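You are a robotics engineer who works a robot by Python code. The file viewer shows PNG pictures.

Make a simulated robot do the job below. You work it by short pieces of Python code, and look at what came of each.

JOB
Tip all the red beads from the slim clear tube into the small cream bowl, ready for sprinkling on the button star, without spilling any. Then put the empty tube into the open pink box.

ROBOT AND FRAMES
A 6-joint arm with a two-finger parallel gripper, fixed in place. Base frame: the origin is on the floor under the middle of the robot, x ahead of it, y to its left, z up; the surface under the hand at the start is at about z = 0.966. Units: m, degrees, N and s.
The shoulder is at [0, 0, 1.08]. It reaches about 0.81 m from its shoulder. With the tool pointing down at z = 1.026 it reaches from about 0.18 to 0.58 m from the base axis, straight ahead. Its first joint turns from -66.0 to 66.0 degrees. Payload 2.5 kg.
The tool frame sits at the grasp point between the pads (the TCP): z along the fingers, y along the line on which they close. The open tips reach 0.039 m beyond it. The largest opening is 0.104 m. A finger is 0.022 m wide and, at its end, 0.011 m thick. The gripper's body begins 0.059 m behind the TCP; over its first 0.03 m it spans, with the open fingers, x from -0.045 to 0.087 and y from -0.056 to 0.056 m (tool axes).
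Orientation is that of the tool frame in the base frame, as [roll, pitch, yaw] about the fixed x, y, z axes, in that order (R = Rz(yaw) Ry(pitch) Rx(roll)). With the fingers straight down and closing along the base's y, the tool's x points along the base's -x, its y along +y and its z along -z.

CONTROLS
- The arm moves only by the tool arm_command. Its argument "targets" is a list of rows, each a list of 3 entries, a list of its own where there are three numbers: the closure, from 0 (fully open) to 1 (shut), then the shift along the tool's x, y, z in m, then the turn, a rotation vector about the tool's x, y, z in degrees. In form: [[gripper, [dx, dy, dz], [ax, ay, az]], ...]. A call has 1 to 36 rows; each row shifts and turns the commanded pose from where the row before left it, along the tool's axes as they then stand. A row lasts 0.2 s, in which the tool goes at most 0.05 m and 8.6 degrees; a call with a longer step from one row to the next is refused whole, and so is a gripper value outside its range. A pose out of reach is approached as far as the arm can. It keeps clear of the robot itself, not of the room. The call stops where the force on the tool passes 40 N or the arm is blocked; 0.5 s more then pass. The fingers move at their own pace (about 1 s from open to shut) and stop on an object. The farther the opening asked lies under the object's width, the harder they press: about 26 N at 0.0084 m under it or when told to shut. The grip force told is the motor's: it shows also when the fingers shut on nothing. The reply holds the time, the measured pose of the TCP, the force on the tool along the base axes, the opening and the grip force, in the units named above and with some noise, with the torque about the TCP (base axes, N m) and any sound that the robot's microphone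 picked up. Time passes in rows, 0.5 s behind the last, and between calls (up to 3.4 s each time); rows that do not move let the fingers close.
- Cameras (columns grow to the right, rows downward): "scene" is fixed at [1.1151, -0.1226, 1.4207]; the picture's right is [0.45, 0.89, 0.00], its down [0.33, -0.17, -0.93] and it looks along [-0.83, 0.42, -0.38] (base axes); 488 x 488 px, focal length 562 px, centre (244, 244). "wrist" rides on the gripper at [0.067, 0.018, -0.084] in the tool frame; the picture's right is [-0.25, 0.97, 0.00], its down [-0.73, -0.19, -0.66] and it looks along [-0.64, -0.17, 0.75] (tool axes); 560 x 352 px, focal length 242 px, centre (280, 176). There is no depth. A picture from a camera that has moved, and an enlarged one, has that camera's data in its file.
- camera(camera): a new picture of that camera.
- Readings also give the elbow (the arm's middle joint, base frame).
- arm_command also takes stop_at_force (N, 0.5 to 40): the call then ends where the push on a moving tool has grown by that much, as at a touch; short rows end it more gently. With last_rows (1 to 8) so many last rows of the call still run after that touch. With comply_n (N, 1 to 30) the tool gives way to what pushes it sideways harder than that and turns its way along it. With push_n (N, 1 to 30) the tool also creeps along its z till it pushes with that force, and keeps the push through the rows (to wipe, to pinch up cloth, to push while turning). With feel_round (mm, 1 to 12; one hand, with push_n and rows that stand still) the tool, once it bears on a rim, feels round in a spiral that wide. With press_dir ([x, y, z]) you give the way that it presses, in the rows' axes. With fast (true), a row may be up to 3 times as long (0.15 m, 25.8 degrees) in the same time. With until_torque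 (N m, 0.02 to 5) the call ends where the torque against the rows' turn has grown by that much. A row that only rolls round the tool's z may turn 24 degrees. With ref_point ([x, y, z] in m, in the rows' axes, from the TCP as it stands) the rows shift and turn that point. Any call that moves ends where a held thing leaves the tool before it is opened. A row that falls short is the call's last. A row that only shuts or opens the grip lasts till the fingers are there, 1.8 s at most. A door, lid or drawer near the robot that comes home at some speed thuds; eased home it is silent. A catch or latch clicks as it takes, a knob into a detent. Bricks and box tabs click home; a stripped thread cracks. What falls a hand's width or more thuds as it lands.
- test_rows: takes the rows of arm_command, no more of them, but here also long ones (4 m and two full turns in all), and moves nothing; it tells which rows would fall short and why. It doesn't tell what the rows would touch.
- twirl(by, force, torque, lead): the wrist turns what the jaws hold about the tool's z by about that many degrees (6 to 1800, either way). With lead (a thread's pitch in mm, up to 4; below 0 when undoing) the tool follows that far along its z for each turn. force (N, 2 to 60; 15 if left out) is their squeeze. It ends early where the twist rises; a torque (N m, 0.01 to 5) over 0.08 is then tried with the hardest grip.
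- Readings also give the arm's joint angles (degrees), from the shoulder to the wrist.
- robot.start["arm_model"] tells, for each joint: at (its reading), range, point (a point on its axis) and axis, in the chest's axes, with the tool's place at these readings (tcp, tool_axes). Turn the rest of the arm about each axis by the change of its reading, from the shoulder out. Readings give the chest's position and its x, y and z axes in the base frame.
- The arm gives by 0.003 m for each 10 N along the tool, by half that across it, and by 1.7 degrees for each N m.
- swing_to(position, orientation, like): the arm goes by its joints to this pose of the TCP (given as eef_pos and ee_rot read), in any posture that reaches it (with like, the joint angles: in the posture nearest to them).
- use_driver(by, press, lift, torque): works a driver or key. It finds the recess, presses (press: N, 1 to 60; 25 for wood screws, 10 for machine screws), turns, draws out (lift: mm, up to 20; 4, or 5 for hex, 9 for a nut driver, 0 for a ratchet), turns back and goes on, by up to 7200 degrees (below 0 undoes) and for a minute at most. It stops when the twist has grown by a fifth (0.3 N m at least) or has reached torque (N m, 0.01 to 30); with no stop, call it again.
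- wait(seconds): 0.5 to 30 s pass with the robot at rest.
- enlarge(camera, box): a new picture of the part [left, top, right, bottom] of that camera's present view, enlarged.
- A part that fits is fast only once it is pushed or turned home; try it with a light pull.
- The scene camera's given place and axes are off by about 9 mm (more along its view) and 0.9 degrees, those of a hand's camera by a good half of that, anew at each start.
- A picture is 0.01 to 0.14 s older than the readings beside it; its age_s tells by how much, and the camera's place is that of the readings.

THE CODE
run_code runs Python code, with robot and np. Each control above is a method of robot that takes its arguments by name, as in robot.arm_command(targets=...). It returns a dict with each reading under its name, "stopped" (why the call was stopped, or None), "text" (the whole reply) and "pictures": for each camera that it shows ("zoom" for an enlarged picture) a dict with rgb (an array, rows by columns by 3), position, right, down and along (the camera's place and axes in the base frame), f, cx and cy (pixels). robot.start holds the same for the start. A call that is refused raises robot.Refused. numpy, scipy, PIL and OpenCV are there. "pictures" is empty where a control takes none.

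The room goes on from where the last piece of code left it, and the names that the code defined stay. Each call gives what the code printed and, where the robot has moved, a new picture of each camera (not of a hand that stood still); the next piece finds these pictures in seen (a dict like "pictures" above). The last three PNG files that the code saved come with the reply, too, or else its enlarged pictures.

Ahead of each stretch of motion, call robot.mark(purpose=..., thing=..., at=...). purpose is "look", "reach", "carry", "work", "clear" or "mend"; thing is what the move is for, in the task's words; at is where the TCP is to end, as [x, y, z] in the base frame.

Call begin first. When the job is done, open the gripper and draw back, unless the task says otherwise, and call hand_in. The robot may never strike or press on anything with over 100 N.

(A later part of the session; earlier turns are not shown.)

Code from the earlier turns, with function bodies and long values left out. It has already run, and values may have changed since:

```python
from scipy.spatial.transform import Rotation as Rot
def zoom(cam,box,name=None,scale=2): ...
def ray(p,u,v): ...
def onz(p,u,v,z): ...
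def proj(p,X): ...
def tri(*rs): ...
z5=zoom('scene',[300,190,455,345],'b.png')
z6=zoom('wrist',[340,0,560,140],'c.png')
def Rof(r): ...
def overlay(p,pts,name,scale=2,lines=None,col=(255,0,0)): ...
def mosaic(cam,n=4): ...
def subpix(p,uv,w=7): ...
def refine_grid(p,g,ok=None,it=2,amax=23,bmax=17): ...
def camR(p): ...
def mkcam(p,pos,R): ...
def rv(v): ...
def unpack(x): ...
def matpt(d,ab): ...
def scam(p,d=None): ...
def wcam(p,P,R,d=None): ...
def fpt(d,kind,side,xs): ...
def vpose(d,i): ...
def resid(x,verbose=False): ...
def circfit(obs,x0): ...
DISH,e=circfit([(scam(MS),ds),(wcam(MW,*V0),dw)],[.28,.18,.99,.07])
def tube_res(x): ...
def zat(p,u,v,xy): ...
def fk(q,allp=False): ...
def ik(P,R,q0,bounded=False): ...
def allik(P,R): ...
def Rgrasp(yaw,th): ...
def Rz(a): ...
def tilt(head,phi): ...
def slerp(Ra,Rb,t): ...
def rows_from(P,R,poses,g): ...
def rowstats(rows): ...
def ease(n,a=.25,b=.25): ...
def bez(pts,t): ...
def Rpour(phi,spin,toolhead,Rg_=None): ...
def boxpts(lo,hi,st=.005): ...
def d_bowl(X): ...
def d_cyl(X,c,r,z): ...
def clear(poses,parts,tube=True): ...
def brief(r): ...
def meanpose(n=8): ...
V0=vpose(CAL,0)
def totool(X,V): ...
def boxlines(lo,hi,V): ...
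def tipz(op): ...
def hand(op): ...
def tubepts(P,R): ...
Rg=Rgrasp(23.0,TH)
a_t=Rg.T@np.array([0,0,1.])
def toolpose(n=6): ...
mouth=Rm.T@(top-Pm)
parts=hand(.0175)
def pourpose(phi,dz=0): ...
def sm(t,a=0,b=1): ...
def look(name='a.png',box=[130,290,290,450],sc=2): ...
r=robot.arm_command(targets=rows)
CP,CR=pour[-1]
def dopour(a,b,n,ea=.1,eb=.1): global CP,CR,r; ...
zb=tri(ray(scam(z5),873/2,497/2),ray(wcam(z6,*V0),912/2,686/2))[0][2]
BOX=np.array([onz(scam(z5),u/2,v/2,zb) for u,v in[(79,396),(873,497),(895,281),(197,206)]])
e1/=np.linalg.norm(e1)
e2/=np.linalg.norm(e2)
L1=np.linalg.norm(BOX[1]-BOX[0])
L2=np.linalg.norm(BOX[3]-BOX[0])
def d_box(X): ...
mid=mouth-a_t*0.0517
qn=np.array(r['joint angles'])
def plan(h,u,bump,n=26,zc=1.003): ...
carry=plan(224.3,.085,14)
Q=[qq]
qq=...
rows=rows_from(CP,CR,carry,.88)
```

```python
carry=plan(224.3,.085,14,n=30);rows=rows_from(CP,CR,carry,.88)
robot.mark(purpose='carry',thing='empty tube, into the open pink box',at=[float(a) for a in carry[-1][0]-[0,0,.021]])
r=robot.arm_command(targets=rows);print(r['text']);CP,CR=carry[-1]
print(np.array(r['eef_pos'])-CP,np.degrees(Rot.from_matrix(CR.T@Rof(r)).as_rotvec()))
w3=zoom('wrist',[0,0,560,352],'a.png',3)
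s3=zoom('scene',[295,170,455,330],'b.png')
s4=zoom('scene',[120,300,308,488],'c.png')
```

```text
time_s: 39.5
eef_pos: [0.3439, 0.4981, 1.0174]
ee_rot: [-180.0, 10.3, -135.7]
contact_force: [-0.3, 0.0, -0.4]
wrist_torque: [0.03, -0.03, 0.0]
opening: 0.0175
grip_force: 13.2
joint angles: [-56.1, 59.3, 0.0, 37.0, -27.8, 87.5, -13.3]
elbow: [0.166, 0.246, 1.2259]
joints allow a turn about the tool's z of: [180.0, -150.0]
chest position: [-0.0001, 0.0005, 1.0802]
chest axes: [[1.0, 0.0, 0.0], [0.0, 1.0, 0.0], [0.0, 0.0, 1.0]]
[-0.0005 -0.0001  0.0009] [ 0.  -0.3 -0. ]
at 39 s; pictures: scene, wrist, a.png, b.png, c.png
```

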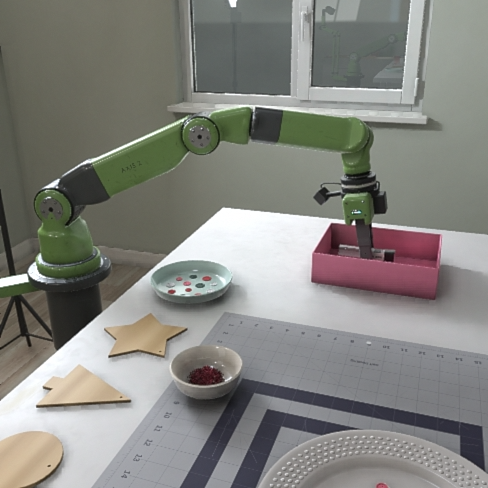

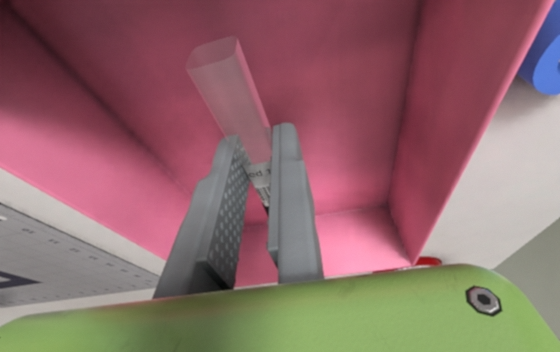

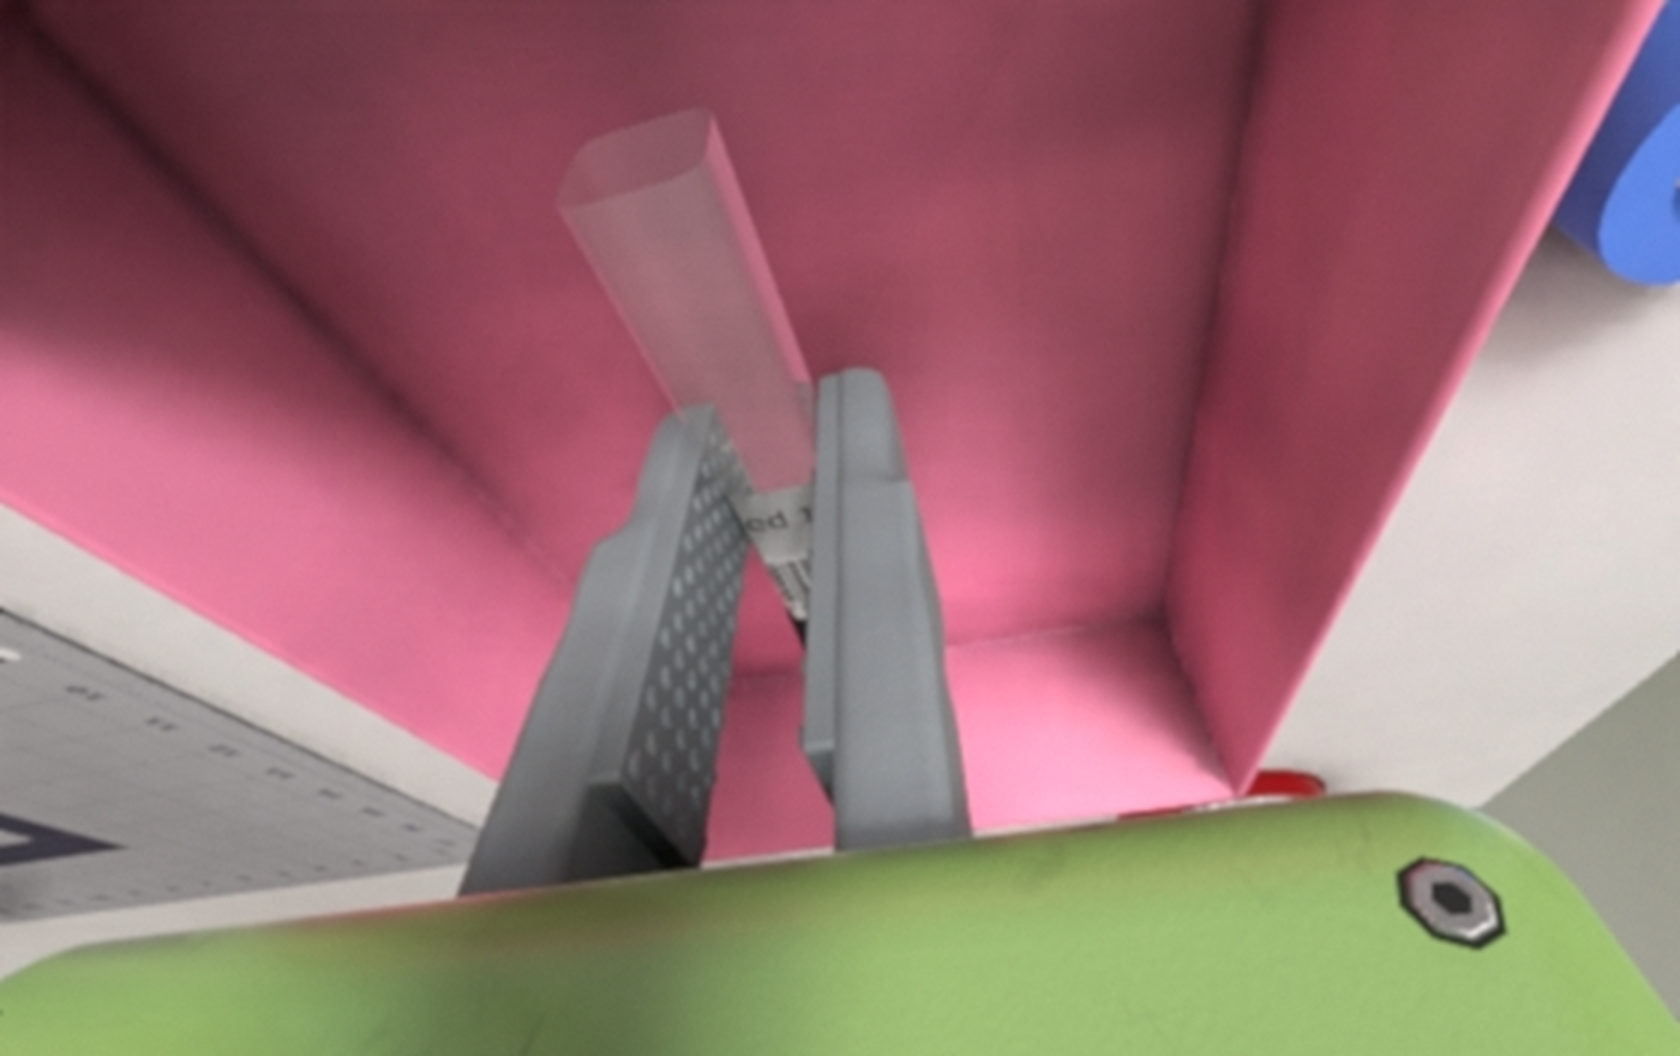

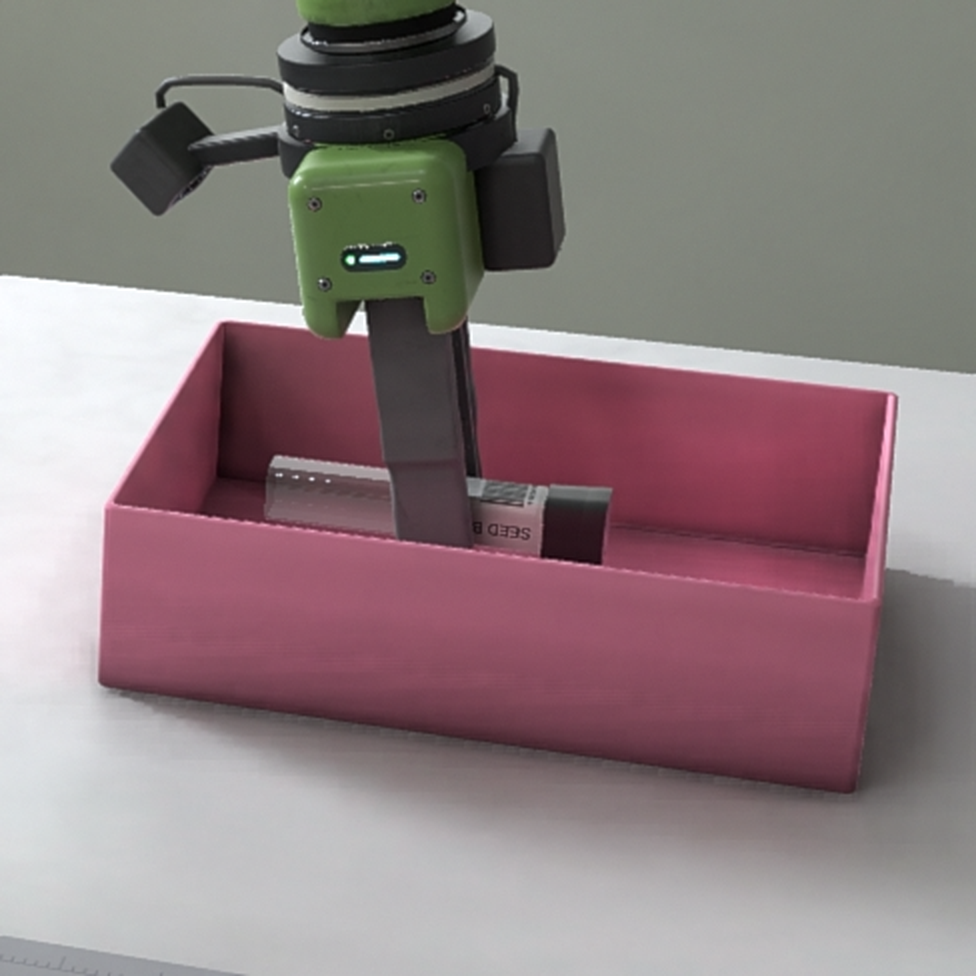

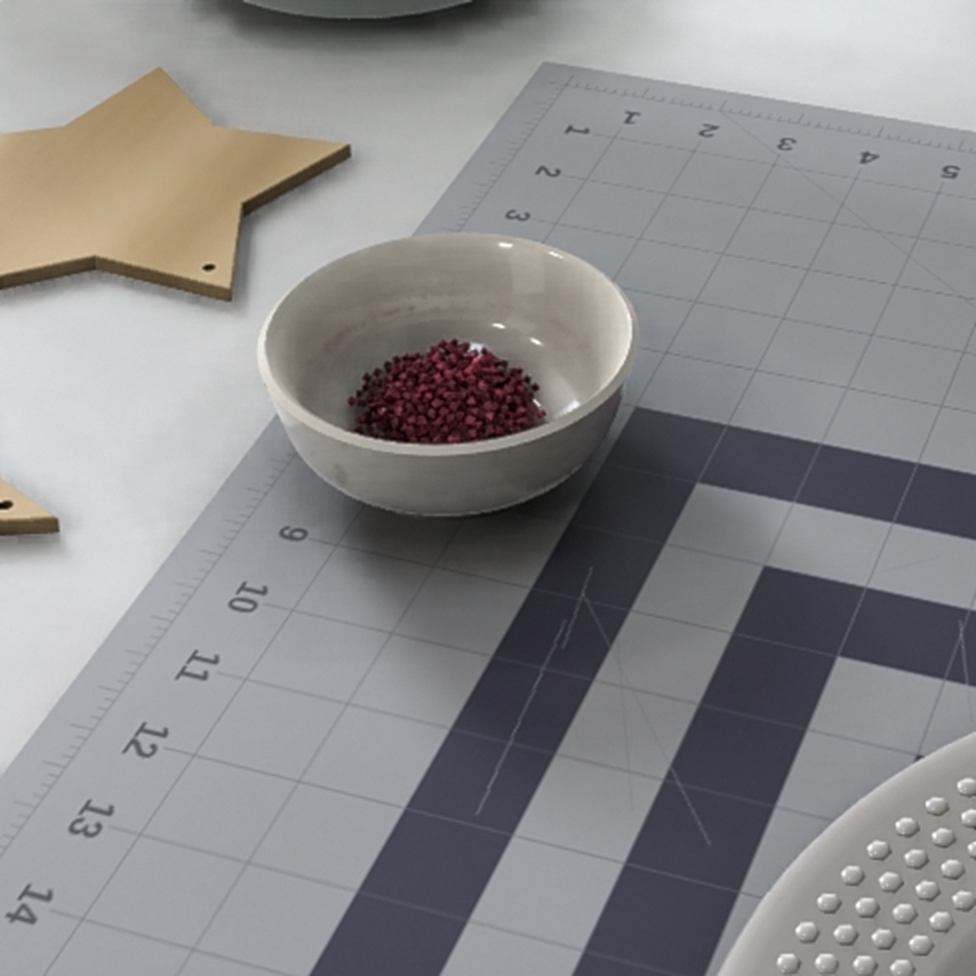

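```python
Pc=(CP+np.array(r['eef_pos']))/2;Rc=slerp(CR,Rof(r),.5)
wc=wcam(w3,Pc,Rc);sc=scam(s3)
o,d1=ray(sc,620/2,524/2);_,d2=ray(sc,860/2,553/2);_,d0=ray(sc,222/2,479/2);nrm=np.cross(d0,d2)
for uv in[(1163,617),(1210,310),(1257,20)]:
    ow,dw_=ray(wc,uv[0]/3,uv[1]/3);t=(o-ow)@nrm/(dw_@nrm);X=ow+t*dw_;print(X,(X-BOX[0])@e2,L2)
print('lowest now',{n:(pts@Rc.T+Pc)[:,2].min().round(4) for n,pts in parts.items()})
```

```text
[0.3799 0.6471 0.9709] 0.165559336225122 0.1654886405823304
[0.2993 0.5674 0.9703] 0.16424431293899427 0.1654886405823304
[0.2644 0.5336 0.9699] 0.16412537565248467 0.1654886405823304
lowest now {'fing': np.float64(0.993), 'body': np.float64(1.0713), 'cam': np.float64(1.07), 'tube': np.float64(0.9937)}
at 39 s; pictures: none, as the robot has not moved
```

```python
down=[(CP-[0,0,.021*t],CR) for t in ease(7,.2,.7)]
rows=rows_from(CP,CR,down,.88)
r=robot.arm_command(targets=rows,stop_at_force=4);print(r['text']);CP,CR=down[-1]
print(np.array(r['eef_pos'])-CP)
```

```text
time_s: 41.1
eef_pos: [0.3446, 0.498, 0.9959]
ee_rot: [-180.0, 10.3, -135.8]
contact_force: [-0.7, 0.2, -0.3]
wrist_torque: [0.01, 0.01, 0.02]
opening: 0.0175
grip_force: 12.0
joint angles: [-56.1, 59.5, 0.0, 41.1, -25.9, 82.1, -11.0]
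elbow: [0.164, 0.2458, 1.2239]
joints allow a turn about the tool's z of: [180.0, -160.0]
chest position: [-0.0001, 0.0005, 1.0802]
chest axes: [[1.0, 0.0, 0.0], [0.0, 1.0, 0.0], [0.0, 0.0, 1.0]]
[ 0.0002 -0.0002  0.0004]
at 41 s; pictures: scene, wrist
```

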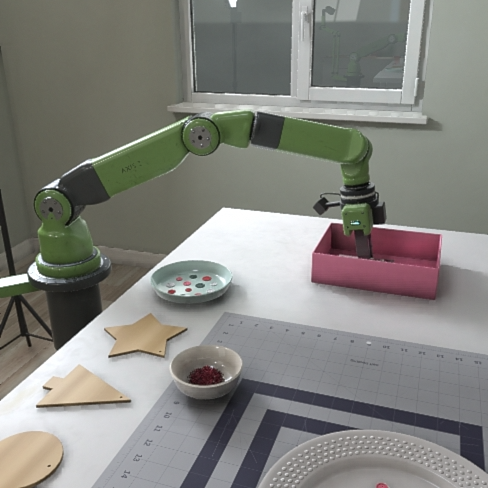

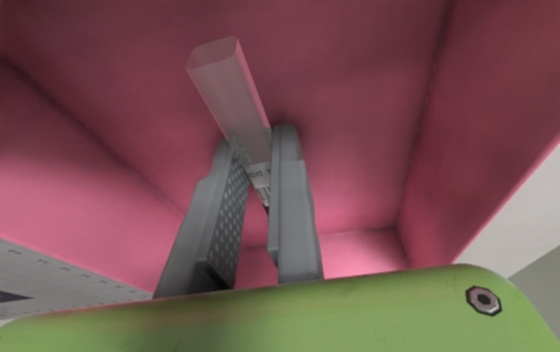

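```python
rad=np.array([CP[0],CP[1],0]);rad/=np.linalg.norm(rad)
Pend=CP-rad*.075+[0,0,.15]
ts=ease(10,.35,.35)
up=[(bez([CP,CP-rad*.008+[0,0,.08],Pend],t),CR) for t in ts]
gs_=[.75 if p[2]-CP[2]<.025 else 0.0 for p,_ in up]
print({n:round(min(d_box(pts@R.T+p) for p,R in up),3) for n,pts in hand(.104).items()})
rows=[[.75,[0,0,0],[0,0,0]],[.75,[0,0,0],[0,0,0]]]+rows_from(CP,CR,up,gs_)
t_=robot.test_rows(targets=rows)['text'];print(t_);assert 'every row is in reach' in t_
robot.mark(purpose='clear',thing='empty tube in the open pink box',at=[float(a) for a in Pend])
r=robot.arm_command(targets=rows);print(r['text']);CP,CR=up[-1]
w3=zoom('wrist',[130,40,450,240],'a.png')
s3=zoom('scene',[130,200,418,488],'b.png')
```

```text
{'fing': np.float64(0.015), 'body': np.float64(0.039), 'cam': np.float64(0.03)}
every row is in reach
time_s: 44.1
eef_pos: [0.3021, 0.4366, 1.1468]
ee_rot: [-180.0, 10.2, -135.7]
contact_force: [-1.2, -0.1, 0.0]
wrist_torque: [0.0, 0.0, 0.01]
opening: 0.1035
grip_force: 0.2
joint angles: [-56.2, 38.2, 0.0, 51.3, -31.6, 96.7, -17.2]
elbow: [0.1252, 0.1911, 1.3238]
joints allow a turn about the tool's z of: [190.0, -150.0]
chest position: [-0.0001, 0.0005, 1.0802]
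chest axes: [[1.0, 0.0, 0.0], [0.0, 1.0, 0.0], [0.0, 0.0, 1.0]]
at 44 s; pictures: scene, wrist, a.png, b.png
```

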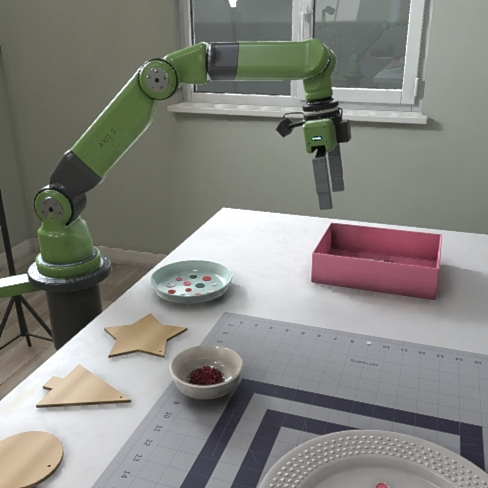

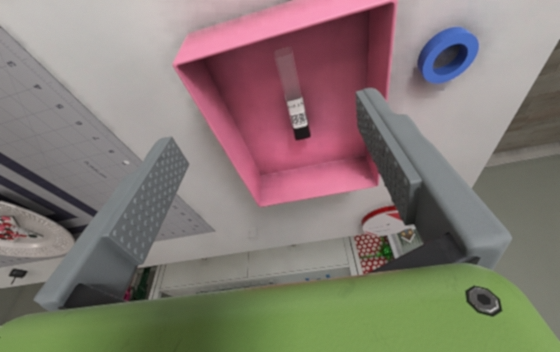

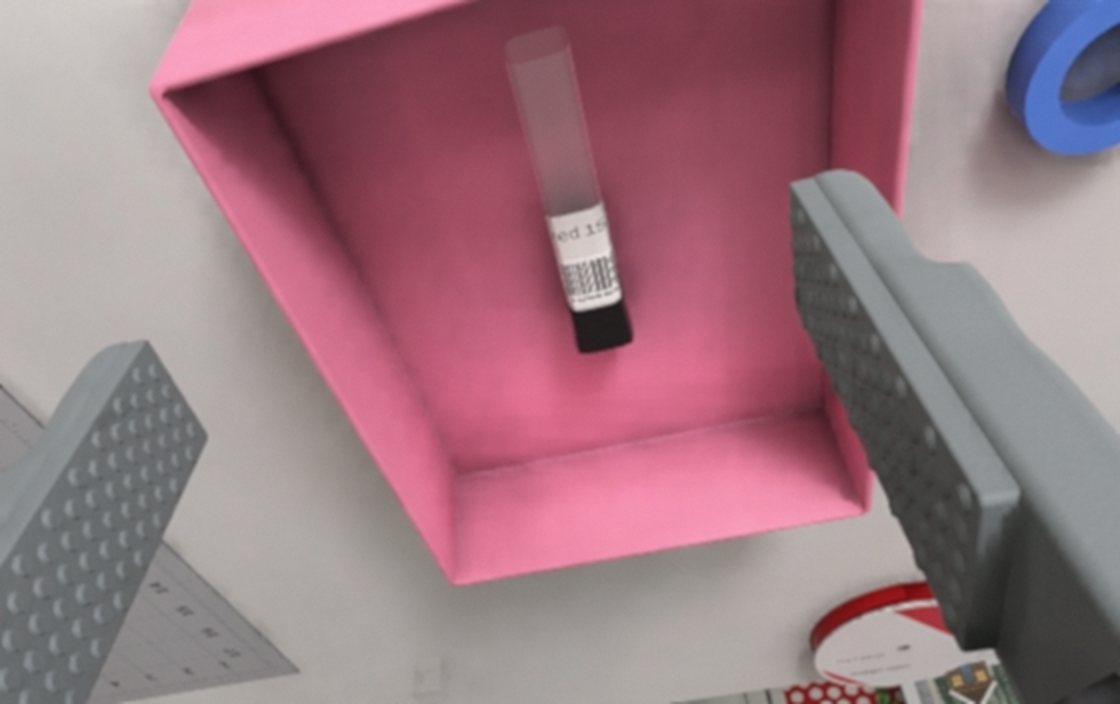

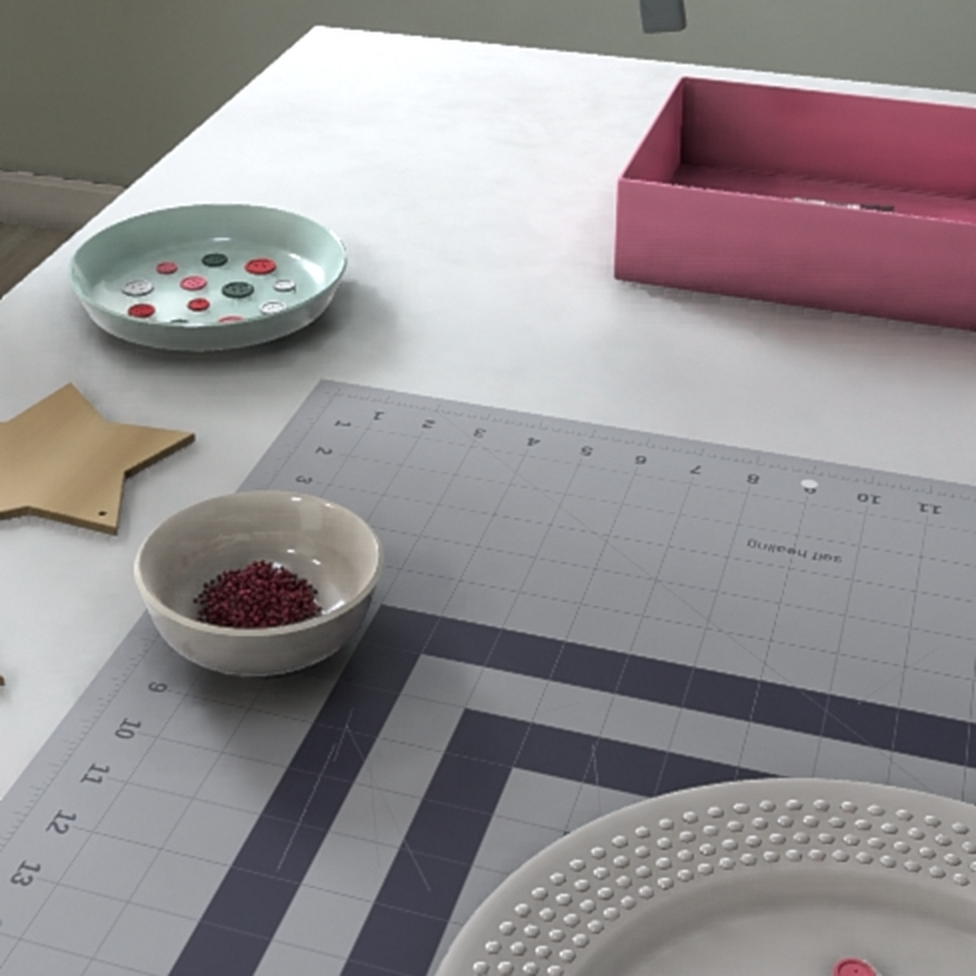

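Request:
hand_in()

```text
Handed in.
```

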